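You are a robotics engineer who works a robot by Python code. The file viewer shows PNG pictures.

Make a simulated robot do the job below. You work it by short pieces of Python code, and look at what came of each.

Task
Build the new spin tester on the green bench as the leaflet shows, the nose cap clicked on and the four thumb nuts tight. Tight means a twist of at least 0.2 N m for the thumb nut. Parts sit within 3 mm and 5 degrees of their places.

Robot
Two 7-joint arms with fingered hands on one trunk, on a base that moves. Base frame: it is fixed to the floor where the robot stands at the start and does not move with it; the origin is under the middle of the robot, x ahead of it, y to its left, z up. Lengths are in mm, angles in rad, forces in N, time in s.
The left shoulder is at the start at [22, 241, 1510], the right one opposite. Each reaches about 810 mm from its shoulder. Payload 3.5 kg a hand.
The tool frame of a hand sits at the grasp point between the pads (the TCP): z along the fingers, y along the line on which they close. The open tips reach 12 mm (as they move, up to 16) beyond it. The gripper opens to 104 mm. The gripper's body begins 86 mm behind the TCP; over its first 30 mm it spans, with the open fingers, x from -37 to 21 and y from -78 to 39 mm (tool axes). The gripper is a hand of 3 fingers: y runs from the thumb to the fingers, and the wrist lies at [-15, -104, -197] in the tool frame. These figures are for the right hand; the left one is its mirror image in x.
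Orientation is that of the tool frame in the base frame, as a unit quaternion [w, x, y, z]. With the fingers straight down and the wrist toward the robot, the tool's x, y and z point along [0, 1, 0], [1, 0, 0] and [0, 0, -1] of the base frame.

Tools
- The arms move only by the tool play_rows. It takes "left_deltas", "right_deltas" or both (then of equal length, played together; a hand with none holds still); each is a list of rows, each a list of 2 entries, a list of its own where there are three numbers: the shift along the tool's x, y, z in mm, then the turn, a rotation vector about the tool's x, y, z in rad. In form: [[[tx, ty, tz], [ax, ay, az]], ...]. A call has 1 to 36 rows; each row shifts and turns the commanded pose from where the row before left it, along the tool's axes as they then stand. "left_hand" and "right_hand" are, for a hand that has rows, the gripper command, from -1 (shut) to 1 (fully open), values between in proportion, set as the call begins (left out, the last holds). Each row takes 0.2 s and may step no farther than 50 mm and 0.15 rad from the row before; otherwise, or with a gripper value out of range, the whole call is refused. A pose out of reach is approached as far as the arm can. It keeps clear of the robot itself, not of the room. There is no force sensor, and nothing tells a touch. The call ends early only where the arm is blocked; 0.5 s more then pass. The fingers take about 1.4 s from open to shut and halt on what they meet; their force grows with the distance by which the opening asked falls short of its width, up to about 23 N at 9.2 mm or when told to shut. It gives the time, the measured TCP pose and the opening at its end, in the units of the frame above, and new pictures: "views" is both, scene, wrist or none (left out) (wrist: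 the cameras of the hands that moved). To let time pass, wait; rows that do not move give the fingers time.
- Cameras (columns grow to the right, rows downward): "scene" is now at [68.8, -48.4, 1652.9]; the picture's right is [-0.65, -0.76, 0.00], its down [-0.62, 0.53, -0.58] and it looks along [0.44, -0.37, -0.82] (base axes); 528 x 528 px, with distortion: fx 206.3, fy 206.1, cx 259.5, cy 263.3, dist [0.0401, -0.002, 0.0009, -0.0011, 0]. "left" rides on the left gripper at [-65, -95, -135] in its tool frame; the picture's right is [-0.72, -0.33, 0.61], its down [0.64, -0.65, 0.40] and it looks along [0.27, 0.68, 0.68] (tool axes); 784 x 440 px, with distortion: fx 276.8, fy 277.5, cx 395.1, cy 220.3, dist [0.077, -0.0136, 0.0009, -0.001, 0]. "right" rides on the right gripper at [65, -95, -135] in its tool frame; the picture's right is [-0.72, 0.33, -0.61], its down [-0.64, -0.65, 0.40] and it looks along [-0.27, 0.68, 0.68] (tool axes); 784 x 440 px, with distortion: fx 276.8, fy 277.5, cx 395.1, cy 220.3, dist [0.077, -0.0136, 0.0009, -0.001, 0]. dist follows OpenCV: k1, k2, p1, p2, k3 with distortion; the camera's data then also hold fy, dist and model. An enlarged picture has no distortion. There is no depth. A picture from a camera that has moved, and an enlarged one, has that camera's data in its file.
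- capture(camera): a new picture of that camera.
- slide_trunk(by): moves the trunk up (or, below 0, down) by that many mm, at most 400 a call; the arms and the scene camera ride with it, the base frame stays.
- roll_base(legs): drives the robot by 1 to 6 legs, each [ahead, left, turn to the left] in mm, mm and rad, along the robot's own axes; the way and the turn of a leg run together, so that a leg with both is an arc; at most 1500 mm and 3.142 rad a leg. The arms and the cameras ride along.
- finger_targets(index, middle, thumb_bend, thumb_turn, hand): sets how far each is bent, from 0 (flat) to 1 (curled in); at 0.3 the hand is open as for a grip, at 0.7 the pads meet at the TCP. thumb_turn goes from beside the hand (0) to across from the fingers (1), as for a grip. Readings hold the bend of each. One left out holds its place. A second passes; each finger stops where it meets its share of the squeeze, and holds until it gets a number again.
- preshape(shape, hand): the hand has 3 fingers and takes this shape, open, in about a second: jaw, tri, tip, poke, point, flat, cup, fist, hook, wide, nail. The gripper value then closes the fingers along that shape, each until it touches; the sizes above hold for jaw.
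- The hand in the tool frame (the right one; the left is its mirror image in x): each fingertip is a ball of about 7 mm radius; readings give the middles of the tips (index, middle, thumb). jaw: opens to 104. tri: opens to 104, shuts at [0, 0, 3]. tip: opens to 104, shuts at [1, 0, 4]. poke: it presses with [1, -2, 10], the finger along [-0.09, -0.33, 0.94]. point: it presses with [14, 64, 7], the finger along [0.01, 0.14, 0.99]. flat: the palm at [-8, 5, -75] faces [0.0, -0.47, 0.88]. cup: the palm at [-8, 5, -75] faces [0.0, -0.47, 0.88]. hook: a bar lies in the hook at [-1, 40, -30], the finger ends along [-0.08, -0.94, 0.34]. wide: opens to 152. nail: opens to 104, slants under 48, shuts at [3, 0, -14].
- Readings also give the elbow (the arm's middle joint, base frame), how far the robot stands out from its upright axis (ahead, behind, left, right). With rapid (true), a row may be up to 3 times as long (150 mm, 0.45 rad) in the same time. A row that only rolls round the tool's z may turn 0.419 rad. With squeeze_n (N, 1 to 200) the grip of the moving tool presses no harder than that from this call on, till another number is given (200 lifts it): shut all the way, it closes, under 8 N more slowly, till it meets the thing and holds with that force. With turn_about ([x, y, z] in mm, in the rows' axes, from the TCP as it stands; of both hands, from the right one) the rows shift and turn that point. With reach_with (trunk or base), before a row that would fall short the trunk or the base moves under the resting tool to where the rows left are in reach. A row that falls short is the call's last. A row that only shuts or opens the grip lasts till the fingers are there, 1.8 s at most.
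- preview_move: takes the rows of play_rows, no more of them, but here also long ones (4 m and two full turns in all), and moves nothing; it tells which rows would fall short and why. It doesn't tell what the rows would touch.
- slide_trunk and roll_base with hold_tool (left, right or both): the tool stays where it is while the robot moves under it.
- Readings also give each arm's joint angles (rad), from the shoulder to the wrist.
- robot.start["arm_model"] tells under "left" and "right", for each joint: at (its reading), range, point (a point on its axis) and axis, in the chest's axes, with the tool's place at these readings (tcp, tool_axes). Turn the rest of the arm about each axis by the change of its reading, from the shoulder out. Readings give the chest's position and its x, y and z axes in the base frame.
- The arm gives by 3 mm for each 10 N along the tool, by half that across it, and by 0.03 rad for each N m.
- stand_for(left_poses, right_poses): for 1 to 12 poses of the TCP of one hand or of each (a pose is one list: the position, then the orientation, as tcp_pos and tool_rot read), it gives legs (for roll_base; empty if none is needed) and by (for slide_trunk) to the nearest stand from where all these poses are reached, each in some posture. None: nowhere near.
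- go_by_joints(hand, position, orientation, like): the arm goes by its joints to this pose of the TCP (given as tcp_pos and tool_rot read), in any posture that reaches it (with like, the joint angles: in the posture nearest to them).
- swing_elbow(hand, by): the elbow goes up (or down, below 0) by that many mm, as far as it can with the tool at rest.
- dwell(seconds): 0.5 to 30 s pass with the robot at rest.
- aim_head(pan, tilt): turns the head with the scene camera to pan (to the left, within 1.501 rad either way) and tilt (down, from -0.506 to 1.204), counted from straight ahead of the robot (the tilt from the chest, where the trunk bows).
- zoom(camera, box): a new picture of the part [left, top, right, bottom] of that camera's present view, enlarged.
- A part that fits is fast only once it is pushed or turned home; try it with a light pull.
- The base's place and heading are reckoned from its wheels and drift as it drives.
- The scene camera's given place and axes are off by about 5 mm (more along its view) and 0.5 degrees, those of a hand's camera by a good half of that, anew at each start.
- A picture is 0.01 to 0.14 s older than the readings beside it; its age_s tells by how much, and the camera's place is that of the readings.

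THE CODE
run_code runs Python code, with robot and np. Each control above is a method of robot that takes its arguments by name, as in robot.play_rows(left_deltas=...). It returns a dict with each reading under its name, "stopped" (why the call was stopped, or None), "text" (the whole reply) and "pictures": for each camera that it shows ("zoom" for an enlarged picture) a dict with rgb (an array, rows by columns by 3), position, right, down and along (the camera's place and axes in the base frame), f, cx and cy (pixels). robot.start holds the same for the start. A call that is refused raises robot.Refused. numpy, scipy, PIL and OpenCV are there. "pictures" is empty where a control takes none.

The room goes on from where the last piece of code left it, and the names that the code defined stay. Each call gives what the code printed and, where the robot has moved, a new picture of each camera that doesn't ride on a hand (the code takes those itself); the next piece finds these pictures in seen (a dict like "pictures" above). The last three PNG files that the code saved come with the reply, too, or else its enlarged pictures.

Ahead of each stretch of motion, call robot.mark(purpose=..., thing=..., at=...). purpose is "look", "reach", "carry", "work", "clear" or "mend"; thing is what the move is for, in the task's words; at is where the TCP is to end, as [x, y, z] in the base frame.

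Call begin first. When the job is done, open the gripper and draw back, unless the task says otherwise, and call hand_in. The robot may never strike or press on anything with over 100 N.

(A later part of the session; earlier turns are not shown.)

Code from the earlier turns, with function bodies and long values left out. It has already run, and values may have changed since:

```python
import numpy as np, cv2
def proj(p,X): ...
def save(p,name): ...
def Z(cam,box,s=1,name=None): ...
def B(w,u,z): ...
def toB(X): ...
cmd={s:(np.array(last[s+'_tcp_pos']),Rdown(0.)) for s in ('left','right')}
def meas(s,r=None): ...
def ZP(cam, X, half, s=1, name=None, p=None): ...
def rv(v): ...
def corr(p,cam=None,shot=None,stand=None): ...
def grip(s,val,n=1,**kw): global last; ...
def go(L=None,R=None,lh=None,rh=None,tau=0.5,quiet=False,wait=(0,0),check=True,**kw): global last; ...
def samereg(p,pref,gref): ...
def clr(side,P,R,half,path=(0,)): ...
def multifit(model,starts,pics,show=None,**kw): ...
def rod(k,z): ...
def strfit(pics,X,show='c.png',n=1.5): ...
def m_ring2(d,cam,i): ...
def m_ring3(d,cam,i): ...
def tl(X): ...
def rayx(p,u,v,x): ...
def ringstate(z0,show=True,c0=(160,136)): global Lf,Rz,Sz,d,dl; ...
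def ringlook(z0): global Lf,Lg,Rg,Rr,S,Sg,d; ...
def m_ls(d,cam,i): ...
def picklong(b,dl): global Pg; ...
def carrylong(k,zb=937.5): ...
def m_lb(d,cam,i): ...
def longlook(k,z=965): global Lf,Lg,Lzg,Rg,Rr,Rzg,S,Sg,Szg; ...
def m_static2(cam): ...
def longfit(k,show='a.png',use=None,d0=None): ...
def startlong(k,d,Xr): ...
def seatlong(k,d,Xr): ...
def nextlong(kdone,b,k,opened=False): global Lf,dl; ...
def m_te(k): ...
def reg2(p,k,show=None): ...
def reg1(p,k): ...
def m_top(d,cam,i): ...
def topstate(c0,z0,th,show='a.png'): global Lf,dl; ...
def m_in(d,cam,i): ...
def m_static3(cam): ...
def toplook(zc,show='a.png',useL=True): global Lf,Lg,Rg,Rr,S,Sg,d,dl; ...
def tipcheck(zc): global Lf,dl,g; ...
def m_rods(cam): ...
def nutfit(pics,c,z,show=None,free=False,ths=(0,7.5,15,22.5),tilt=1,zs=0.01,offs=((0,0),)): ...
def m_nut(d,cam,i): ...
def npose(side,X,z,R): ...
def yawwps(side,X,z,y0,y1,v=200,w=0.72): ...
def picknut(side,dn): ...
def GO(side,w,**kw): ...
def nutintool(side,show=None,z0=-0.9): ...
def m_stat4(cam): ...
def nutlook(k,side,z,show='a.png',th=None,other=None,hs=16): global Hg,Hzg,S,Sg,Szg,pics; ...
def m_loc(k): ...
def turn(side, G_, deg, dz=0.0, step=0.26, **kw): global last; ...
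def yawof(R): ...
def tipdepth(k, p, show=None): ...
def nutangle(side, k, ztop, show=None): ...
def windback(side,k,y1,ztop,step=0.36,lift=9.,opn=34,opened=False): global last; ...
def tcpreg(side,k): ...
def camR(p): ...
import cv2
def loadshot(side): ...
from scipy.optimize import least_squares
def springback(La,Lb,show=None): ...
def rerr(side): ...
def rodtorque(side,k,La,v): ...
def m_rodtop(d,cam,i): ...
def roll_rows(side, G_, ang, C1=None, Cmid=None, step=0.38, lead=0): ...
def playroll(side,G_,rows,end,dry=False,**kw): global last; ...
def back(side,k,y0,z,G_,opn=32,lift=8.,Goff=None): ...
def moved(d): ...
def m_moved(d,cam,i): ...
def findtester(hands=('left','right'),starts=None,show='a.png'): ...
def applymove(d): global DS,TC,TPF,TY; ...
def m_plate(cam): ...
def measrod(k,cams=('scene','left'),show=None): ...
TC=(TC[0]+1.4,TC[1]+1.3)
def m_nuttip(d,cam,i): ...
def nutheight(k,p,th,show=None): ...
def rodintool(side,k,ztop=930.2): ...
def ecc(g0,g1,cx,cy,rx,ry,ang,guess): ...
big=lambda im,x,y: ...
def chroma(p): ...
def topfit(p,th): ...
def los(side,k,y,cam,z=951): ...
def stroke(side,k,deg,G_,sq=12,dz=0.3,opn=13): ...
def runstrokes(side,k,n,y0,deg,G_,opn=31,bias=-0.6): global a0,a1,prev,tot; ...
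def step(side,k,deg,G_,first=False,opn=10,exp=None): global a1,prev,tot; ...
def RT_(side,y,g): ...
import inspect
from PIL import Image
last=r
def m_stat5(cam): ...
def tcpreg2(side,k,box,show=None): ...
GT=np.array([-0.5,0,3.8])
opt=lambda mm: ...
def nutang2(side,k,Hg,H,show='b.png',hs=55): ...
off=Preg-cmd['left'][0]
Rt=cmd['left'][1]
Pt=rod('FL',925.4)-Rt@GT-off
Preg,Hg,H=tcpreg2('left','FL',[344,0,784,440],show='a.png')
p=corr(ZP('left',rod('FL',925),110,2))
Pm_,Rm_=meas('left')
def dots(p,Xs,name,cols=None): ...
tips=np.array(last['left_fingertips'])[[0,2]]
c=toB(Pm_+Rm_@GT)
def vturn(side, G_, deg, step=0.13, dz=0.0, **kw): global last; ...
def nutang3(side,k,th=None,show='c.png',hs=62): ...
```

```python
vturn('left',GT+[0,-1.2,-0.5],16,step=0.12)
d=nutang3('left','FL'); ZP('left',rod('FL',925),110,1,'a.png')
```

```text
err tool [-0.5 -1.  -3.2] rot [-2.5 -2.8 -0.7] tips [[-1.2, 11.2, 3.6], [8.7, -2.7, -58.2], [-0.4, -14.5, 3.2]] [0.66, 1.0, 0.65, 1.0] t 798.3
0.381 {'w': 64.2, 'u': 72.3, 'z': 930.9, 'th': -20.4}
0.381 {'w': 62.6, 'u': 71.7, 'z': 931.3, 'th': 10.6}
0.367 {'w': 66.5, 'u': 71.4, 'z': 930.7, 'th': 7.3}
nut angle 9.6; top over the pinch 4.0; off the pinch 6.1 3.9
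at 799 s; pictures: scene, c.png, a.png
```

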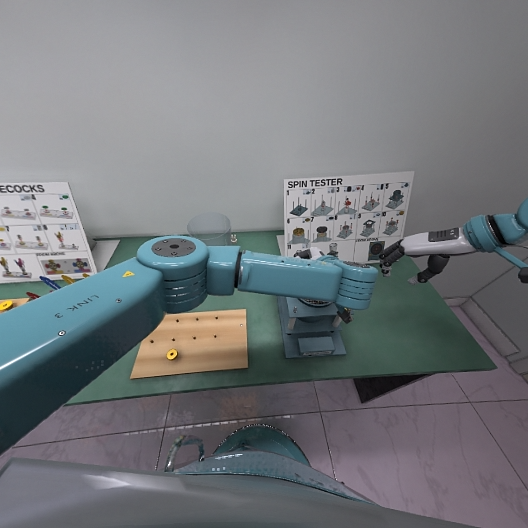

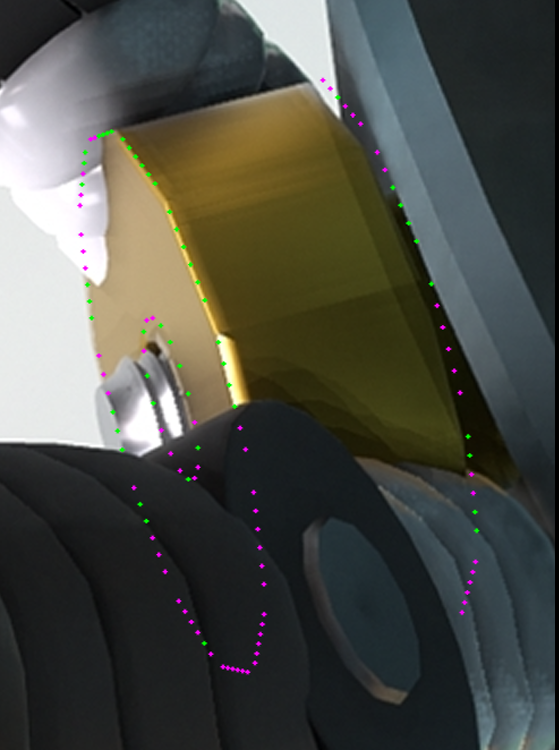

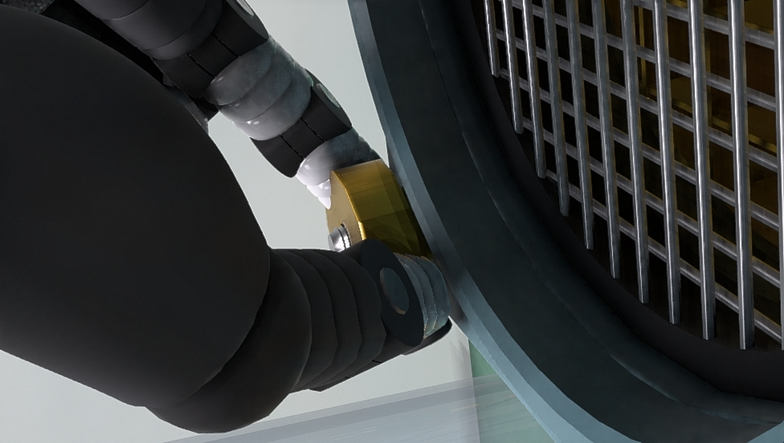

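```python
L1=loadshot('left'); N1=ZP('left',meas('left')[0]+meas('left')[1]@GT,62,1)
vturn('left',GT+[0,-1.2,-0.5],17,step=0.12)
d=nutang3('left','FL'); ZP('left',rod('FL',925),110,1,'a.png'); L2=loadshot('left')
```

```text
err tool [ 0.3 -0.8 -2.4] rot [-0.2  1.5 -1.6] tips [[-0.1, 12.5, 5.3], [7.8, -2.2, -58.0], [-1.7, -12.3, 3.4]] [0.64, 1.0, 0.65, 1.0] t 800.2
0.434 {'w': 70.0, 'u': 71.5, 'z': 927.7, 'th': -0.2}
0.363 {'w': 71.7, 'u': 71.1, 'z': 927.3, 'th': 25.0}
0.328 {'w': 60.9, 'u': 70.3, 'z': 930.5, 'th': 29.5}
nut angle 29.8; top over the pinch 0.7; off the pinch 11.6 2.1
at 800 s; pictures: scene, c.png, a.png
```

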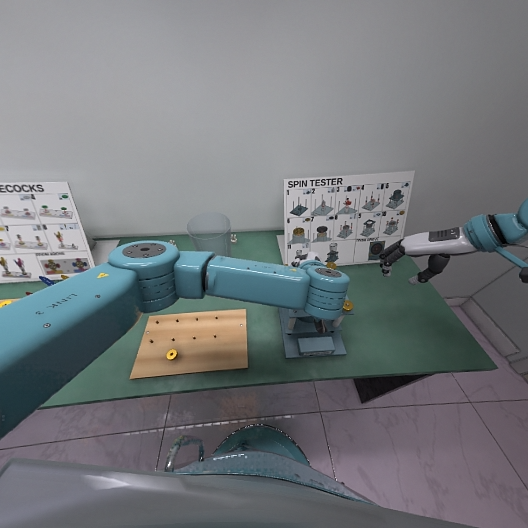

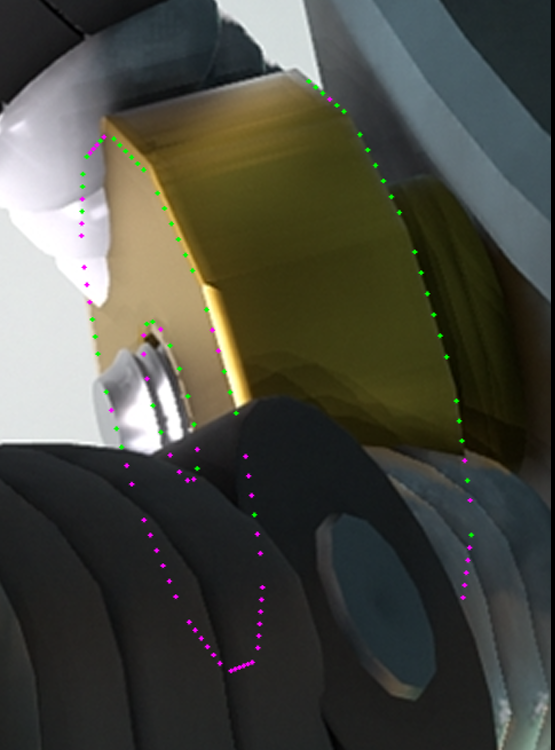

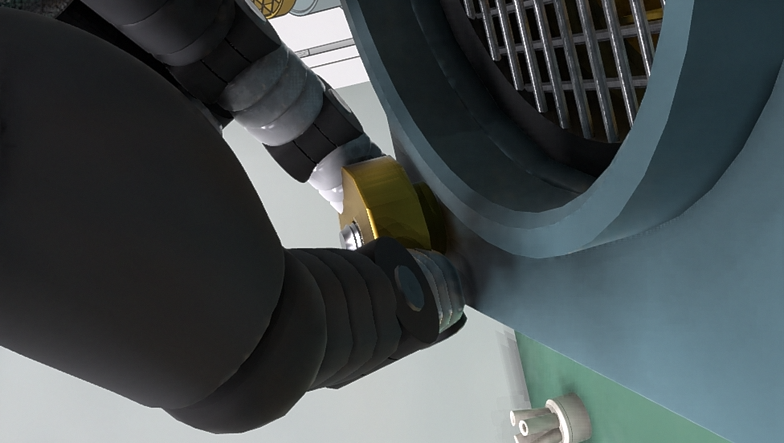

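```python
P,R=cmd['left']; C=P+R@GT+off
for dy in (0,8,14,20,26):
    R2=rv([0,0,-np.radians(dy)])@R
    for half in (13,24):
        c=clr('left',C-R2@GT,R2,half); print(dy,half,[(k,c[k]) for k in c if c[k][0]<12 and 'FL' not in k])
```

```text
0 13 [('top', (5.4, 'i2')), ('plate', (0.5, 'i3'))]
0 24 [('top', (7.3, 'i2')), ('plate', (2.2, 'i3'))]
8 13 [('top', (3.1, 'i2')), ('plate', (-0.6, 'i3'))]
8 24 [('top', (3.9, 'i2')), ('plate', (-0.2, 'i3'))]
14 13 [('top', (1.4, 'i2')), ('plate', (-1.4, 'i3'))]
14 24 [('top', (1.7, 'i2')), ('plate', (-1.8, 'i3'))]
20 13 [('top', (0.3, 'i2')), ('plate', (-2.3, 'i3'))]
20 24 [('top', (-0.1, 'i2')), ('plate', (-3.4, 'i3'))]
26 13 [('top', (-0.5, 'i2')), ('plate', (-3.1, 'i3'))]
26 24 [('mesh', (11.8, 'i2')), ('top', (-2.0, 'i2')), ('plate', (-3.8, 'i3'))]
at 800 s; pictures: none, as the robot has not moved
```

```python
vturn('left',GT+[0,-0.5,-0.5],14,step=0.12)
d=nutang3('left','FL'); ZP('left',rod('FL',925),110,1,'a.png'); L3=loadshot('left')
```

```text
err tool [ 0.5 -0.4 -2.8] rot [ 2.3 -3.7 -1.1] tips [[-1.1, 13.0, 4.7], [7.8, -2.2, -58.0], [-3.2, -13.1, 3.2]] [0.64, 1.0, 0.65, 1.0] t 801.4
0.279 {'w': 36.5, 'u': 72.1, 'z': 937.2, 'th': 15.4}
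0.276 {'w': 35.6, 'u': 71.2, 'z': 937.5, 'th': 10.6}
0.273 {'w': 46.4, 'u': 69.5, 'z': 935.1, 'th': 13.0}
nut angle 15.4; top over the pinch 9.8; off the pinch -21.8 2.8
at 802 s; pictures: scene, c.png, a.png
```

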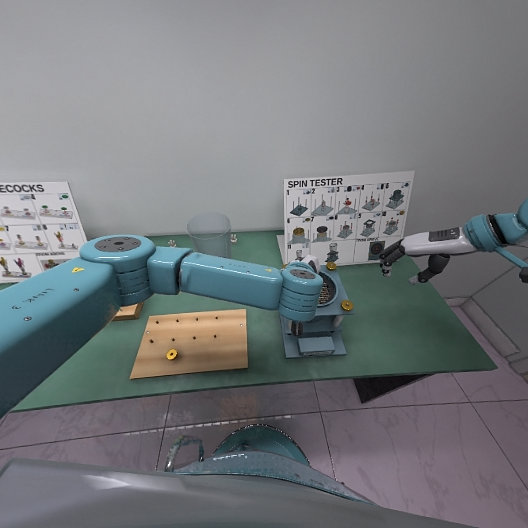

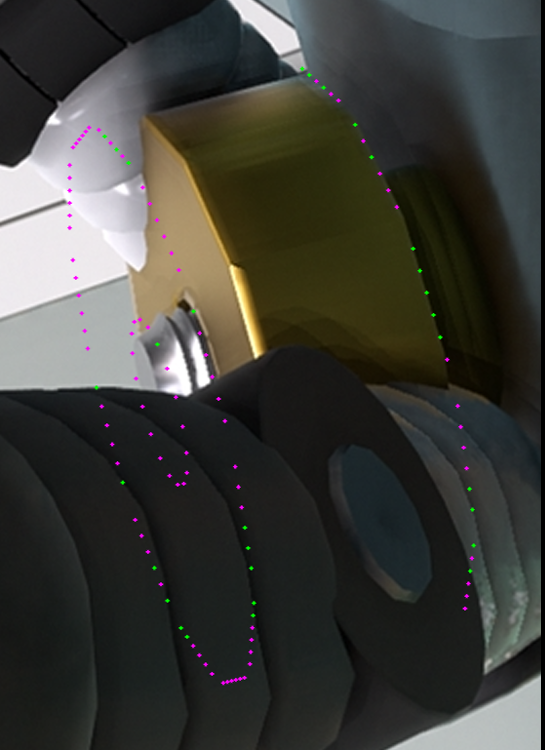

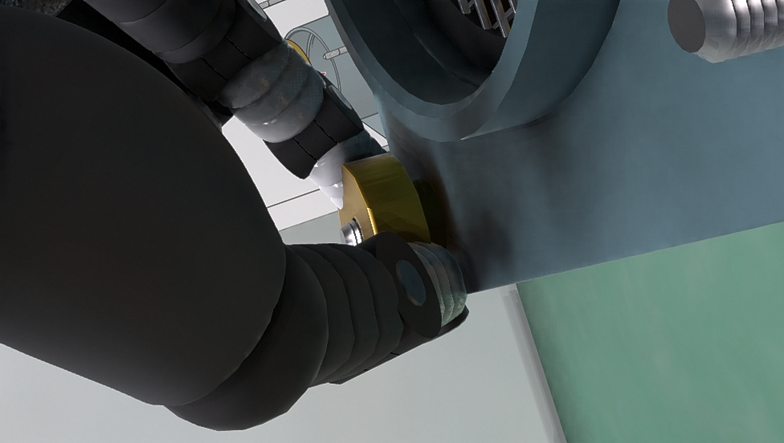

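```python
grip('left',opt(40),2); rerr('left'); L4=loadshot('left')
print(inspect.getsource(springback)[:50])
def springback2(La,Lb,mask=None,show=None):
    pa,pb=La['p'],Lb['p']; ga=cv2.cvtColor(pa['rgb'],cv2.COLOR_RGB2GRAY); gb=cv2.cvtColor(pb['rgb'],cv2.COLOR_RGB2GRAY)
    def nrm(g): g=g.astype(np.float32); return np.clip(128+1.5*(cv2.GaussianBlur(g,(0,0),0.8)-cv2.GaussianBlur(g,(0,0),8)),0,255).astype(np.uint8)
    ga,gb=nrm(ga),nrm(gb)
    pts=cv2.goodFeaturesToTrack(ga,900,0.01,6); nx,st,er=cv2.calcOpticalFlowPyrLK(ga,gb,pts,None,winSize=(15,15),maxLevel=3)
    bk,st2,_=cv2.calcOpticalFlowPyrLK(gb,ga,nx,None,winSize=(15,15),maxLevel=3)
    ok=(st[:,0]>0)&(st2[:,0]>0)&(np.linalg.norm(bk-pts,axis=2)[:,0]<0.2); a=pts[ok,0].astype(float); b=nx[ok,0].astype(float)
    im=pa['rgb'].copy(); im=cv2.resize(im,None,fx=2,fy=2)
    for x,y in zip(a,b): cv2.line(im,tuple(int(v) for v in 2*x),tuple(int(v) for v in 2*x+10*(y-x)),(255,0,0),1); cv2.circle(im,tuple(int(v) for v in 2*x),2,(255,255,0),-1)
    if show: Image.fromarray(im).save(show)
    return a,b
a,b=springback2(L3,L4,show='b.png')
d=nutang3('left','FL')
```

```text
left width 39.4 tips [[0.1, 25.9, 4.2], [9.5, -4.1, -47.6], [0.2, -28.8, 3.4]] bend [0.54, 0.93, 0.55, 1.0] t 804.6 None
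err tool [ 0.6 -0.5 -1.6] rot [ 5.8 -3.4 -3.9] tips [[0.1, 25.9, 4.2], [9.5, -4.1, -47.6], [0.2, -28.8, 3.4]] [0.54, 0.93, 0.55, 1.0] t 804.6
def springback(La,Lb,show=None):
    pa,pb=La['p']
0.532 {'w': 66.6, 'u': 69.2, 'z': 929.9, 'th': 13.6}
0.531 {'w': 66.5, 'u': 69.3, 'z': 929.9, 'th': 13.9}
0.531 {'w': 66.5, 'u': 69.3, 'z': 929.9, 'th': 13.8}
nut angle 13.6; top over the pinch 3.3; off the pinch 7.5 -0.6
at 805 s; pictures: scene, b.png, c.png
```

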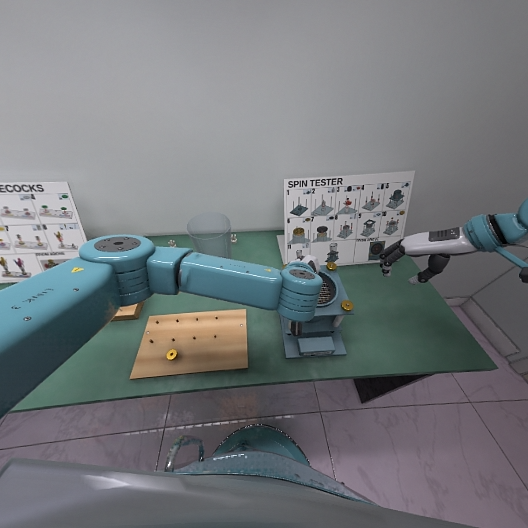

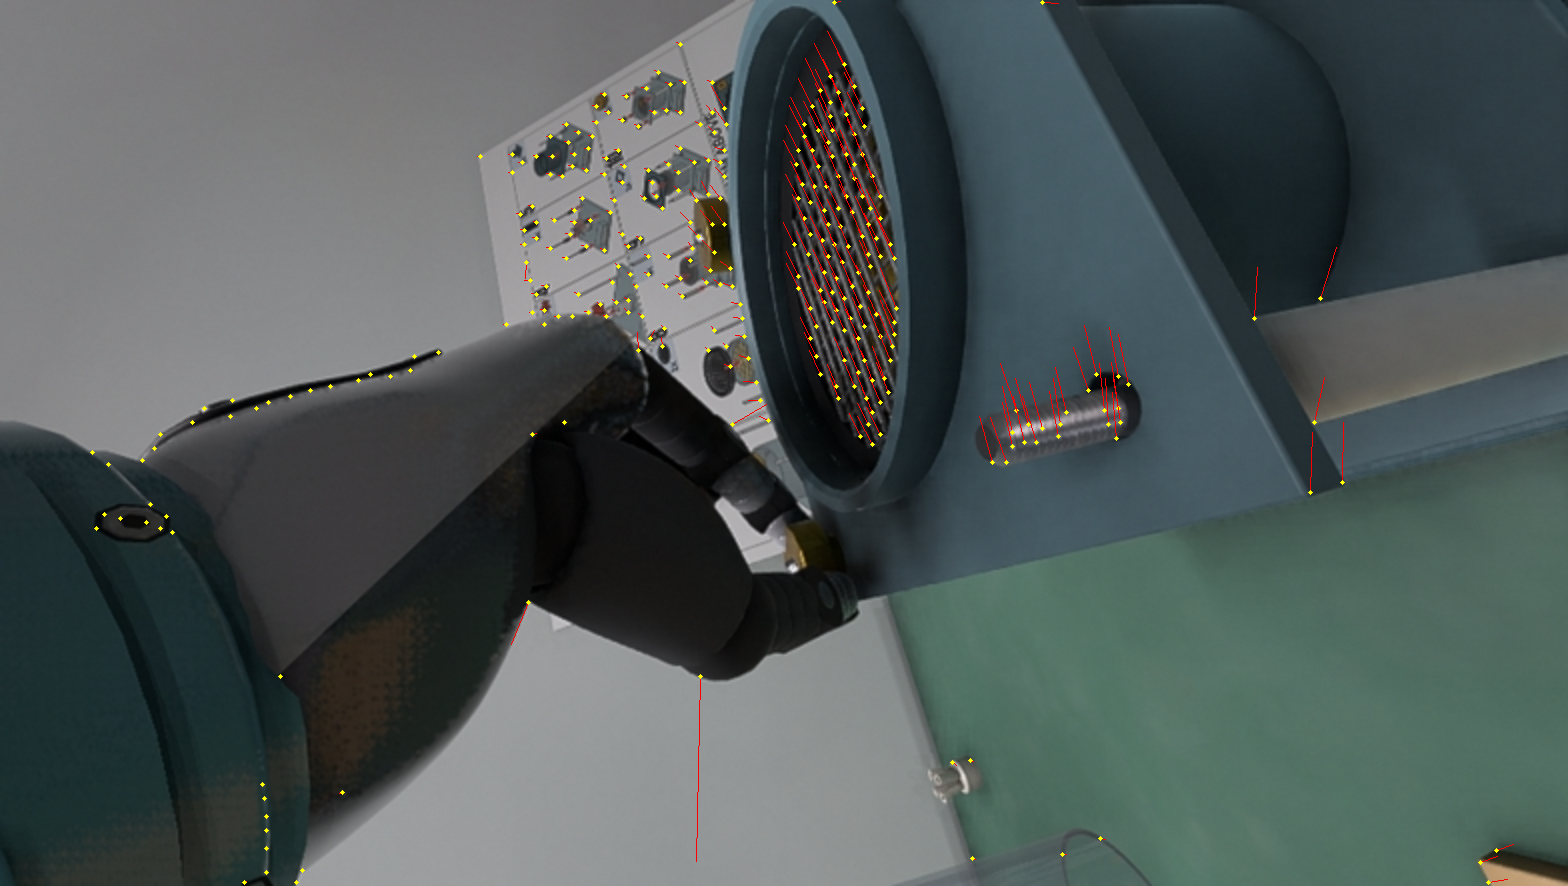

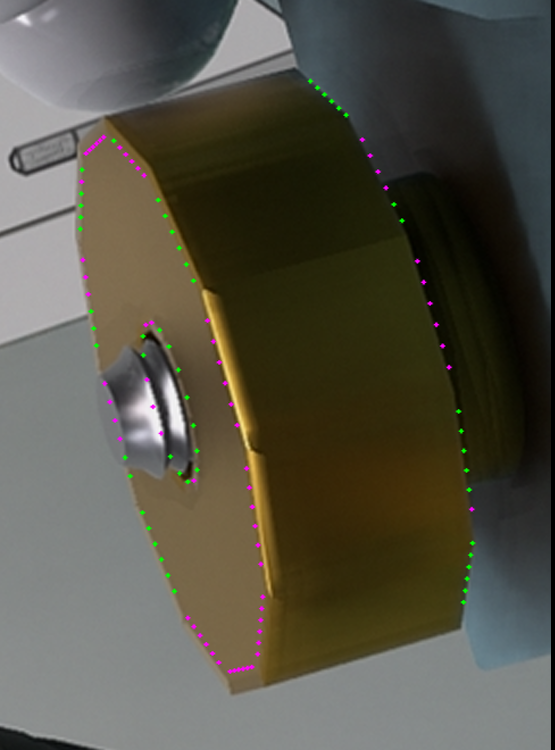

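```python
def rays(p,uv):
    Rc=camR(p); return np.c_[(uv[:,0]-p['cx'])/p['f'],(uv[:,1]-p['cy'])/p['f'],np.ones(len(uv))]@Rc
pa=corr(ZP('left',B(230,-40,900),170,2)); pb=corr(ZP('scene',B(230,-40,900),80,2)); save(pa,'a.png'); save(pb,'b.png')
sift=cv2.SIFT_create(4000); g=lambda p:cv2.equalizeHist(cv2.cvtColor(p['rgb'],cv2.COLOR_RGB2GRAY))
ka,da=sift.detectAndCompute(g(pa),None); kb,db=sift.detectAndCompute(g(pb),None)
mm=[m for m,n in cv2.BFMatcher().knnMatch(da,db,k=2) if m.distance<0.8*n.distance]
ua=np.array([ka[m.queryIdx].pt for m in mm]); ub=np.array([kb[m.trainIdx].pt for m in mm])
Hh,inl=cv2.findHomography(ua,ub,cv2.RANSAC,3); inl=inl[:,0]>0; print(len(mm),inl.sum())
ra,rb=rays(pa,ua[inl]),rays(pb,ub[inl]); X=[]
for x,y in zip(ra,rb):
    t=np.linalg.lstsq(np.c_[x,-y],np.array(pb['position'])-pa['position'],rcond=None)[0]; X.append(pa['position']+x*t[0])
X=np.array(X); c0=X.mean(0); n0=np.linalg.svd(X-c0)[2][2]; print(toB(c0),n0,np.abs((X-c0)@n0).mean(),np.array([toB(x) for x in X]).min(0),np.array([toB(x) for x in X]).max(0)); LEAF=(c0,n0)
```

```text
165 17
[344.6 -44.3 842.7] [-0.2  0.5 -0.8] 23.50939266080449 [ -81.6 -500.5   48.8] [1624.4   81.3  948. ]
at 805 s; pictures: a.png, b.png
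```

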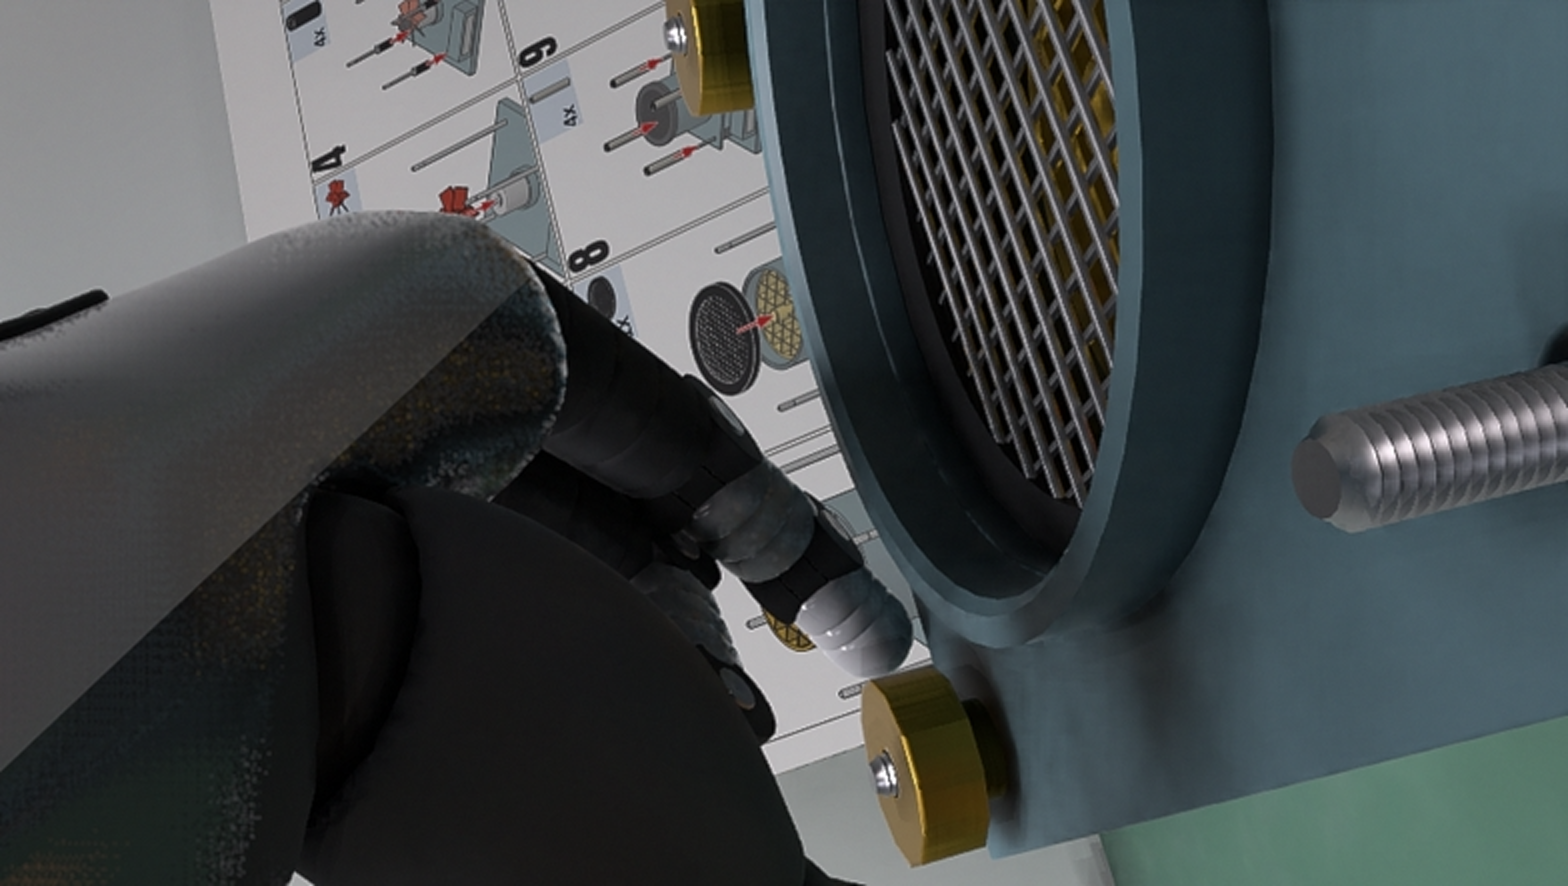

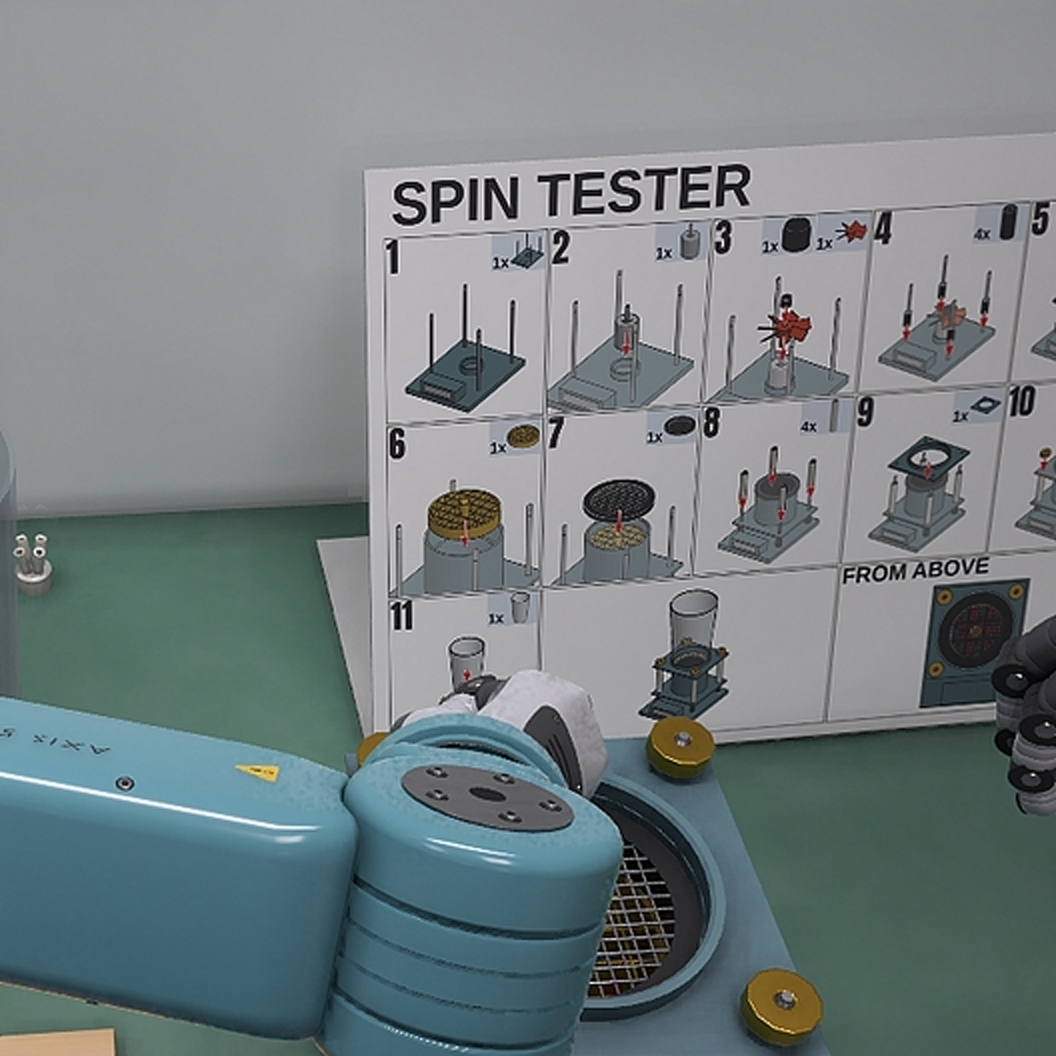

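```python
ua=np.array([[566,280],[520,75],[313,180],[655,123],[772,319],[657,63]],float); ub=np.array([[855,398],[1003,383],[872,210],[773,483],[619,530],[782,520]],float)[:5]; ua=ua[:5]
X=[]
for x,y in zip(rays(pa,ua),rays(pb,ub)):
    t=np.linalg.lstsq(np.c_[x,-y],np.array(pb['position'])-pa['position'],rcond=None)[0]; X.append(pa['position']+x*t[0]); print(toB(X[-1]).round(0),np.linalg.norm(pb['position']+y*t[1]-X[-1]).round(1))
X=np.array(X)
# bottom edge of the leaflet on the bench
bt=[]
for uv in ([760,743],[1000,728]):
    r_=rays(pb,np.array([uv],float))[0]; bt.append(pb['position']+r_*(780-pb['position'][2])/r_[2]); print(toB(bt[-1]).round(0))
```

```text
[ 279. -129.  942.] 68.9
[ 304. -229.  939.] 61.3
[ 310. -200. 1017.] 0.9
[ 245. -161.  906.] 1.7
[233. -81. 889.] 1.8
[ 176. -170.  780.]
[ 176. -306.  780.]
at 805 s; pictures: none, as the robot has not moved
```

```python
def sback(La,Lb,G_=None,show=None):
    a,b=springback2(La,Lb); pa,pb=La['p'],Lb['p']; pc=corr(pa); Rc=camR(pc); C=np.array(pc['position']); ray=rays(pc,a); Cb=toB(C); dep=[]; cls=[]
    for r_ in ray:
        db=toB(C+r_)-Cb; t=None; k=0
        if db[2]<-1e-3:
            t1=(910-Cb[2])/db[2]; X=Cb+db*t1; t2=(926.6-Cb[2])/db[2]; X2=Cb+db*t2
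            if np.hypot(X[0]-TC[0],X[1]-TC[1])<44 and np.hypot(X2[0]-TC[0],X2[1]-TC[1])<49: t,k=t1,1
        # blocked by the tester?
        ts=np.arange(10,400,4.); Xs=Cb+ts[:,None]*db; blk=((abs(Xs[:,0]-TC[0]+15)<100)&(abs(Xs[:,1]-TC[1])<82)&(Xs[:,2]<936)).any()
        if t is None and not blk:
            den=db[0]-0.55*db[2]; t1=(176+0.55*(Cb[2]-780)-Cb[0])/den if den>1e-3 else -1; X=Cb+db*t1
            if t1>0 and -420<X[1]<25 and 780<X[2]<1075: t,k=t1,2
            elif db[2]<-1e-3:
                t1=(784-Cb[2])/db[2]; X=Cb+db*t1
                if -160<X[0]<380 and t1<1200: t,k=t1,3
                elif X[0]<=-160: t,k=min(2000,-Cb[2]/db[2]),4
        dep.append(t or -1); cls.append(k)
    dep=np.array(dep); cls=np.array(cls); side=pa['cam']; uu=a[:,0] if side=='left' else 784-a[:,0]
    hand=np.array([cv2.pointPolygonTest(np.array([[0,200],[70,200],[200,165],[310,145],[335,175],[400,230],[435,300],[400,335],[280,380],[180,440],[0,440]],np.float32),(float(x),float(y)),False)>0 for x,y in zip(uu,a[:,1])])
    keep=(dep>0)&~hand; X=C+ray*dep[:,None]; Pm_=La['pose'][0]+La['pose'][1]@(GT if G_ is None else G_)
    def res(v):
        Rr=rv(v[:3]/1000); Y=((X[keep]-Pm_-v[3:])@Rr+Pm_-C)@Rc.T
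        return np.r_[(np.c_[Y[:,0]/Y[:,2]*pb['f']+pb['cx'],Y[:,1]/Y[:,2]*pb['f']+pb['cy']]-b[keep]).ravel(),v[3:]*0.02]
    s=least_squares(res,np.zeros(6),loss='soft_l1',f_scale=0.3); s=least_squares(res,s.x,loss='cauchy',f_scale=0.15); r_=res(s.x)[:-3]
    print('spring-back rot (mrad)',s.x[:3].round(1),'shift',s.x[3:].round(2),'tool',(La['pose'][1].T@s.x[3:]).round(2),'n',[int((keep&(cls==k)).sum()) for k in (1,2,3,4)],'median err %.2f'%np.median(abs(r_)),'-> torque about z %.2f Nm'%(-s.x[2]/30)); return s.x
v=sback(L3,L4)
```

```text
spring-back rot (mrad) [ 0.2 -0.6 -2.9] shift [ 1.2  0.6 -0.5] tool [ 0.5 -0.3  1.3] n [88, 77, 7, 0] median err 0.04 -> torque about z 0.10 Nm
at 805 s; pictures: none, as the robot has not moved
```

```python
GP=GT+[0,-0.8,-0.5]
vturn('left',GP,-48,step=0.14,left_hand=opt(37))
grip('left',-1,1); rerr('left')
vturn('left',GP,48,step=0.13)
L3=loadshot('left'); ZP('left',rod('FL',925),110,1,'a.png');
```

```text
err tool [ 1.2 -3.3  0. ] rot [2.2 1.  0.2] tips [[-1.2, 25.6, 3.7], [9.5, -4.1, -47.6], [-0.2, -27.0, 2.9]] [0.55, 0.93, 0.56, 1.0] t 806.4
left width 11.8 tips [[0.0, 10.7, 3.9], [8.3, -2.8, -51.8], [-1.0, -14.9, 3.4]] bend [0.67, 0.96, 0.64, 1.0] t 808.5 None
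err tool [ 1.6 -2.9 -0.2] rot [ 1.6 -1.5 -1. ] tips [[0.0, 10.7, 3.9], [8.3, -2.8, -51.8], [-1.0, -14.9, 3.4]] [0.67, 0.96, 0.64, 1.0] t 808.5
err tool [ 0.6 -1.5 -4.6] rot [-2.6 -8.8 -3.5] tips [[-0.4, 12.6, 4.7], [8.5, -1.8, -59.2], [-4.0, -12.9, 2.4]] [0.63, 1.0, 0.64, 1.0] t 810.7
at 811 s; pictures: scene, a.png
```

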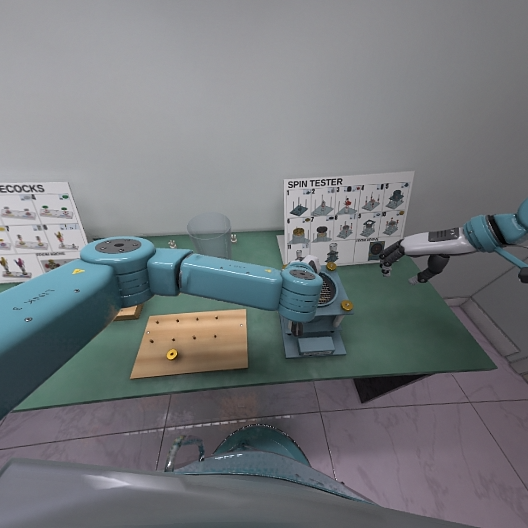

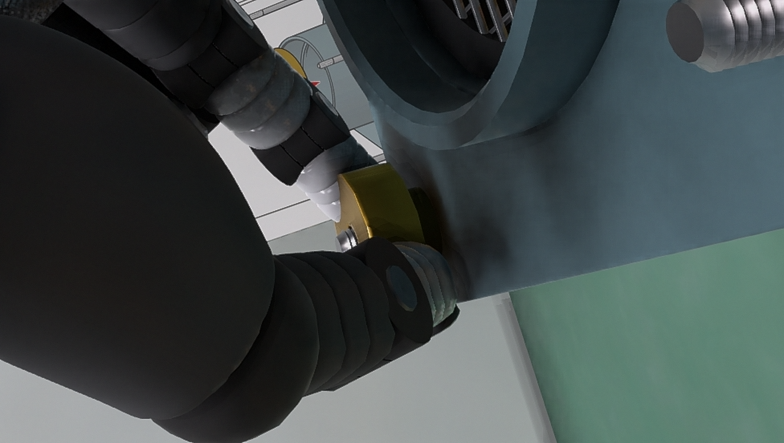

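```python
grip('left',opt(37),2); rerr('left'); L4=loadshot('left'); v=sback(L3,L4); d=nutang3('left','FL')
```

```text
left width 38.4 tips [[0.1, 25.9, 4.1], [9.2, -3.4, -48.2], [-0.4, -26.1, 2.8]] bend [0.55, 0.93, 0.55, 1.0] t 812.3 None
err tool [-0.7 -0.3 -1.5] rot [-1.3 -4.2 -2.7] tips [[0.1, 25.9, 4.1], [9.2, -3.4, -48.2], [-0.4, -26.1, 2.8]] [0.55, 0.93, 0.55, 1.0] t 812.3
spring-back rot (mrad) [ 0.1  2.9 -1.3] shift [ 2.1  1.  -2.8] tool [-0.6 -0.6  3.5] n [76, 82, 7, 0] median err 0.07 -> torque about z 0.04 Nm
0.601 {'w': 59.8, 'u': 69.9, 'z': 931.5, 'th': 2.0}
0.598 {'w': 59.7, 'u': 69.9, 'z': 931.5, 'th': 1.9}
0.593 {'w': 57.3, 'u': 70.2, 'z': 932.0, 'th': 3.2}
nut angle 2.0; top over the pinch 5.9; off the pinch 1.2 0.7
at 812 s; pictures: scene, c.png
```

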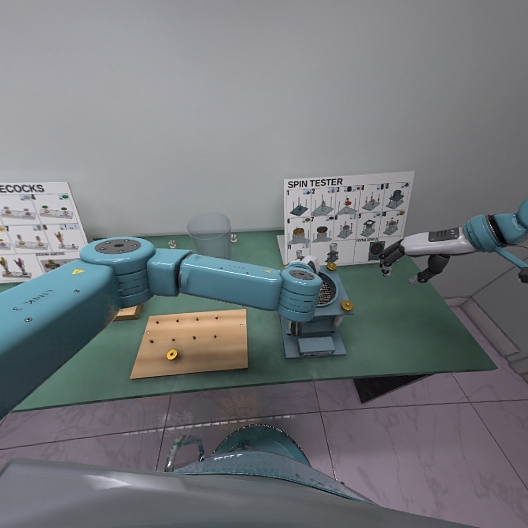

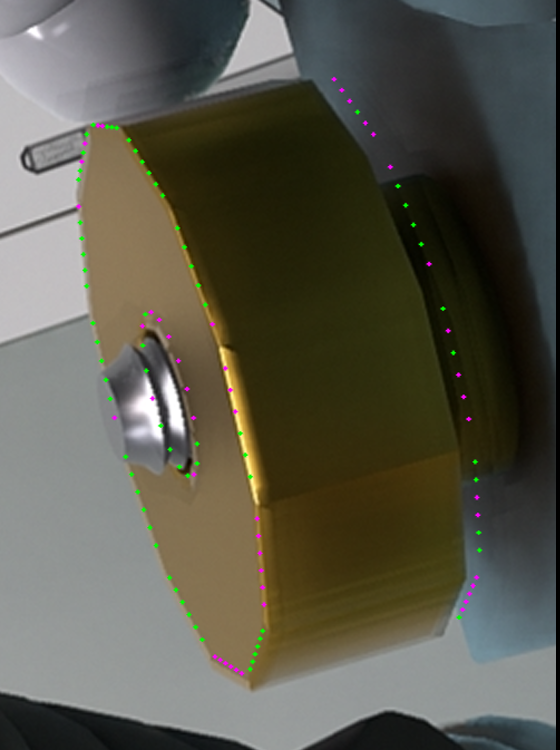

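```python
pFL=corr(ZP('left',rod('FL',930),40,2)); pFR=corr(ZP('left',rod('FR',930),40,2))
save(pFL,'a.png'); save(pFR,'b.png'); print(toB(pFL['position']),pFL['f'],pFR['f'],pFL['rgb'].shape)
```

```text
[-113.7   82.8  969.5] 5440.8 5493.4 (886, 1568, 3)
at 812 s; pictures: a.png, b.png
```

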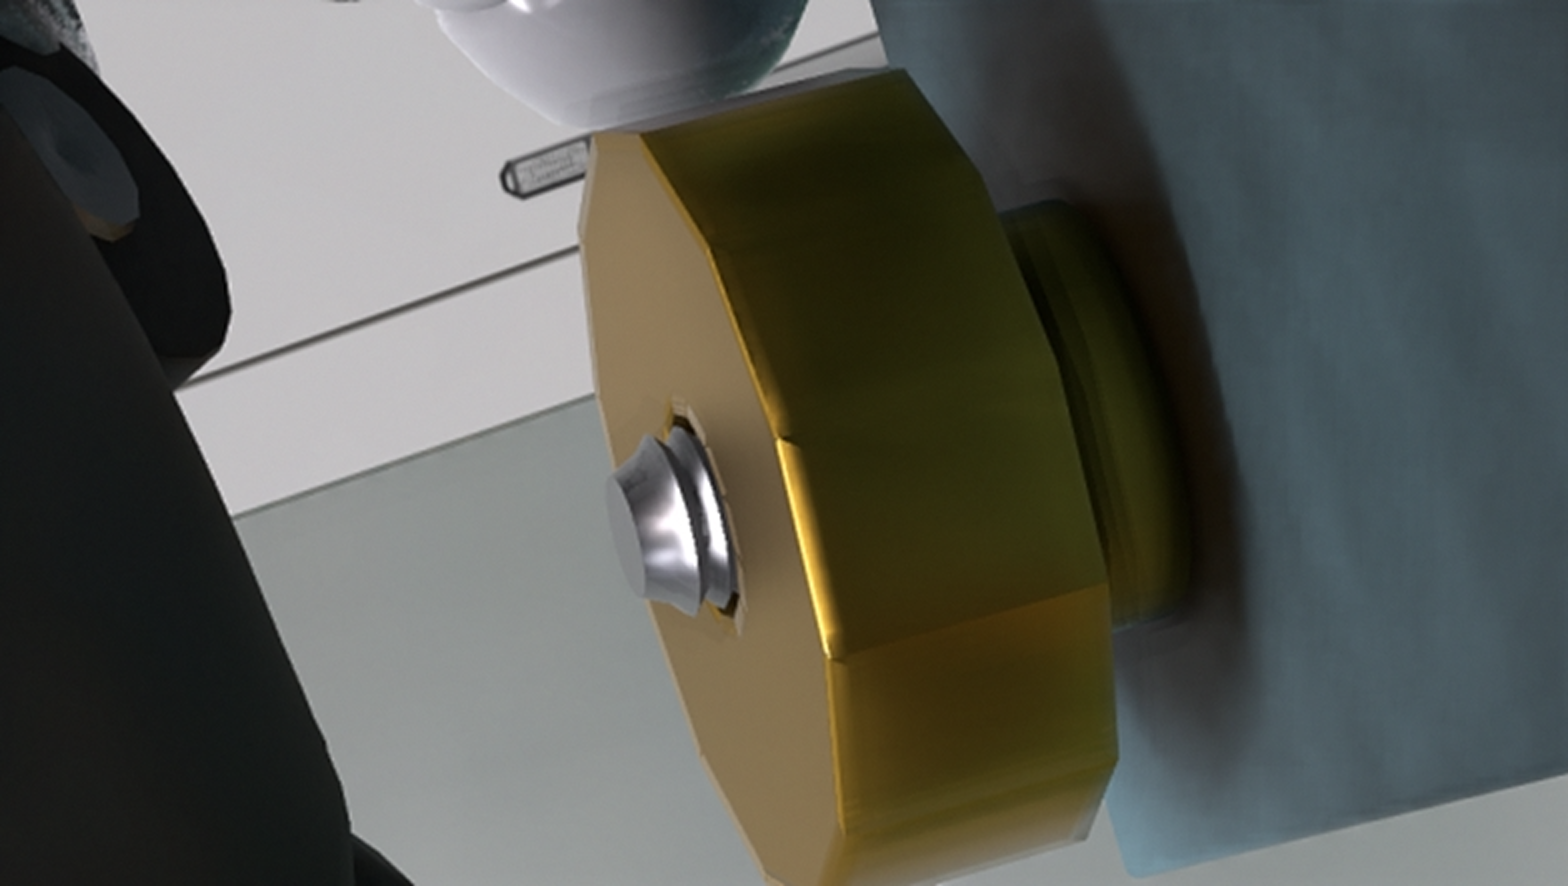

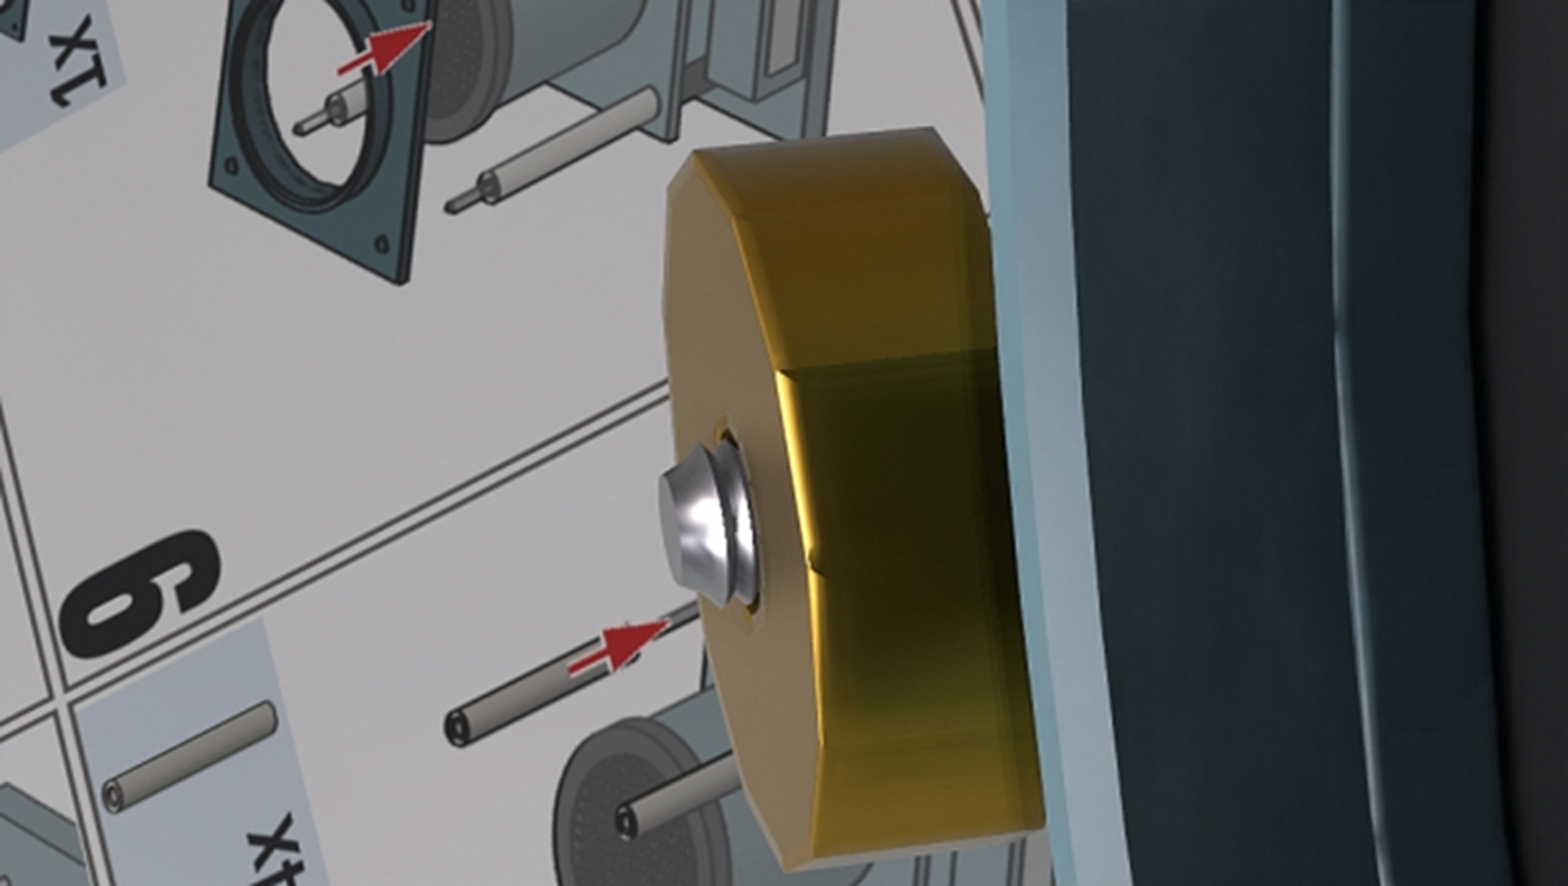

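```python
def nutpic(side,G_=None,hs=48):
    Pm_,Rm_=meas(side); p=robot.capture(camera=side)['pictures'][side]
    if side not in NB: 
        u,v=proj(p,Pm_+Rm_@GT)[0]; NB[side]=[u-hs,v-hs*440/784,u+hs,v+hs*440/784]
    q=Z(side,NB[side],1); q['cam']=side; return q
NB={}
def montage(ps,name,x0=220,x1=560):
    ims=[p['rgb'][:,x0:x1].copy() for p in ps]
    for im in ims:
        for y in range(0,im.shape[0],50): cv2.line(im,(0,y),(12,y),(255,0,0),1)
    Image.fromarray(np.hstack(ims)).save(name)
ps=[nutpic('left')]
vturn('left',GP,-48,step=0.14)
ps.append(nutpic('left'))
grip('left',-1,1); rerr('left'); ps.append(nutpic('left')); Ls=[loadshot('left')]
for i in range(4):
    vturn('left',GP,12,step=0.13); ps.append(nutpic('left')); Ls.append(loadshot('left'))
montage(ps[:4],'a.png'); montage(ps[3:],'b.png')
```

```text
err tool [ 0.6 -0.7 -0.6] rot [ 0.3 -1.1  2. ] tips [[0.1, 25.9, 4.1], [9.4, -3.8, -46.5], [-0.4, -26.1, 2.8]] [0.55, 0.93, 0.55, 1.0] t 814.1
left width 12.2 tips [[-2.1, 11.5, 3.8], [8.5, -4.0, -53.4], [-0.9, -14.4, 2.4]] bend [0.67, 0.97, 0.63, 1.0] t 816.2 None
err tool [ 1.  -0.5 -0.9] rot [-1.2 -2.   1.3] tips [[-2.1, 11.5, 3.8], [8.5, -4.0, -53.4], [-0.9, -14.4, 2.4]] [0.67, 0.97, 0.63, 1.0] t 816.2
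err tool [ 0.9 -1.6 -1.7] rot [ 1.3 -2.6 -5.4] tips [[-1.6, 12.0, 5.0], [8.6, -2.1, -58.8], [-3.6, -14.6, 1.0]] [0.64, 1.0, 0.64, 1.0] t 817.3
err tool [ 1.3 -2.5 -4.8] rot [-1.5 -5.2 -0.1] tips [[0.4, 12.5, 5.1], [8.2, -2.3, -57.7], [-4.0, -13.2, 3.7]] [0.63, 1.0, 0.65, 1.0] t 820.4
err tool [ 0.1 -0.9 -3.2] rot [ 3.  -3.6 -1.5] tips [[0.4, 12.5, 5.1], [9.1, -2.5, -57.5], [-1.7, -13.3, 3.3]] [0.64, 1.0, 0.65, 1.0] t 824.9
err tool [ 0.4 -1.  -3.2] rot [ 2.8 -6.3  3.5] tips [[0.4, 12.5, 5.1], [9.1, -2.5, -57.5], [-2.7, -13.6, 3.0]] [0.63, 1.0, 0.65, 1.0] t 828.8
at 830 s; pictures: scene, a.png, b.png
```

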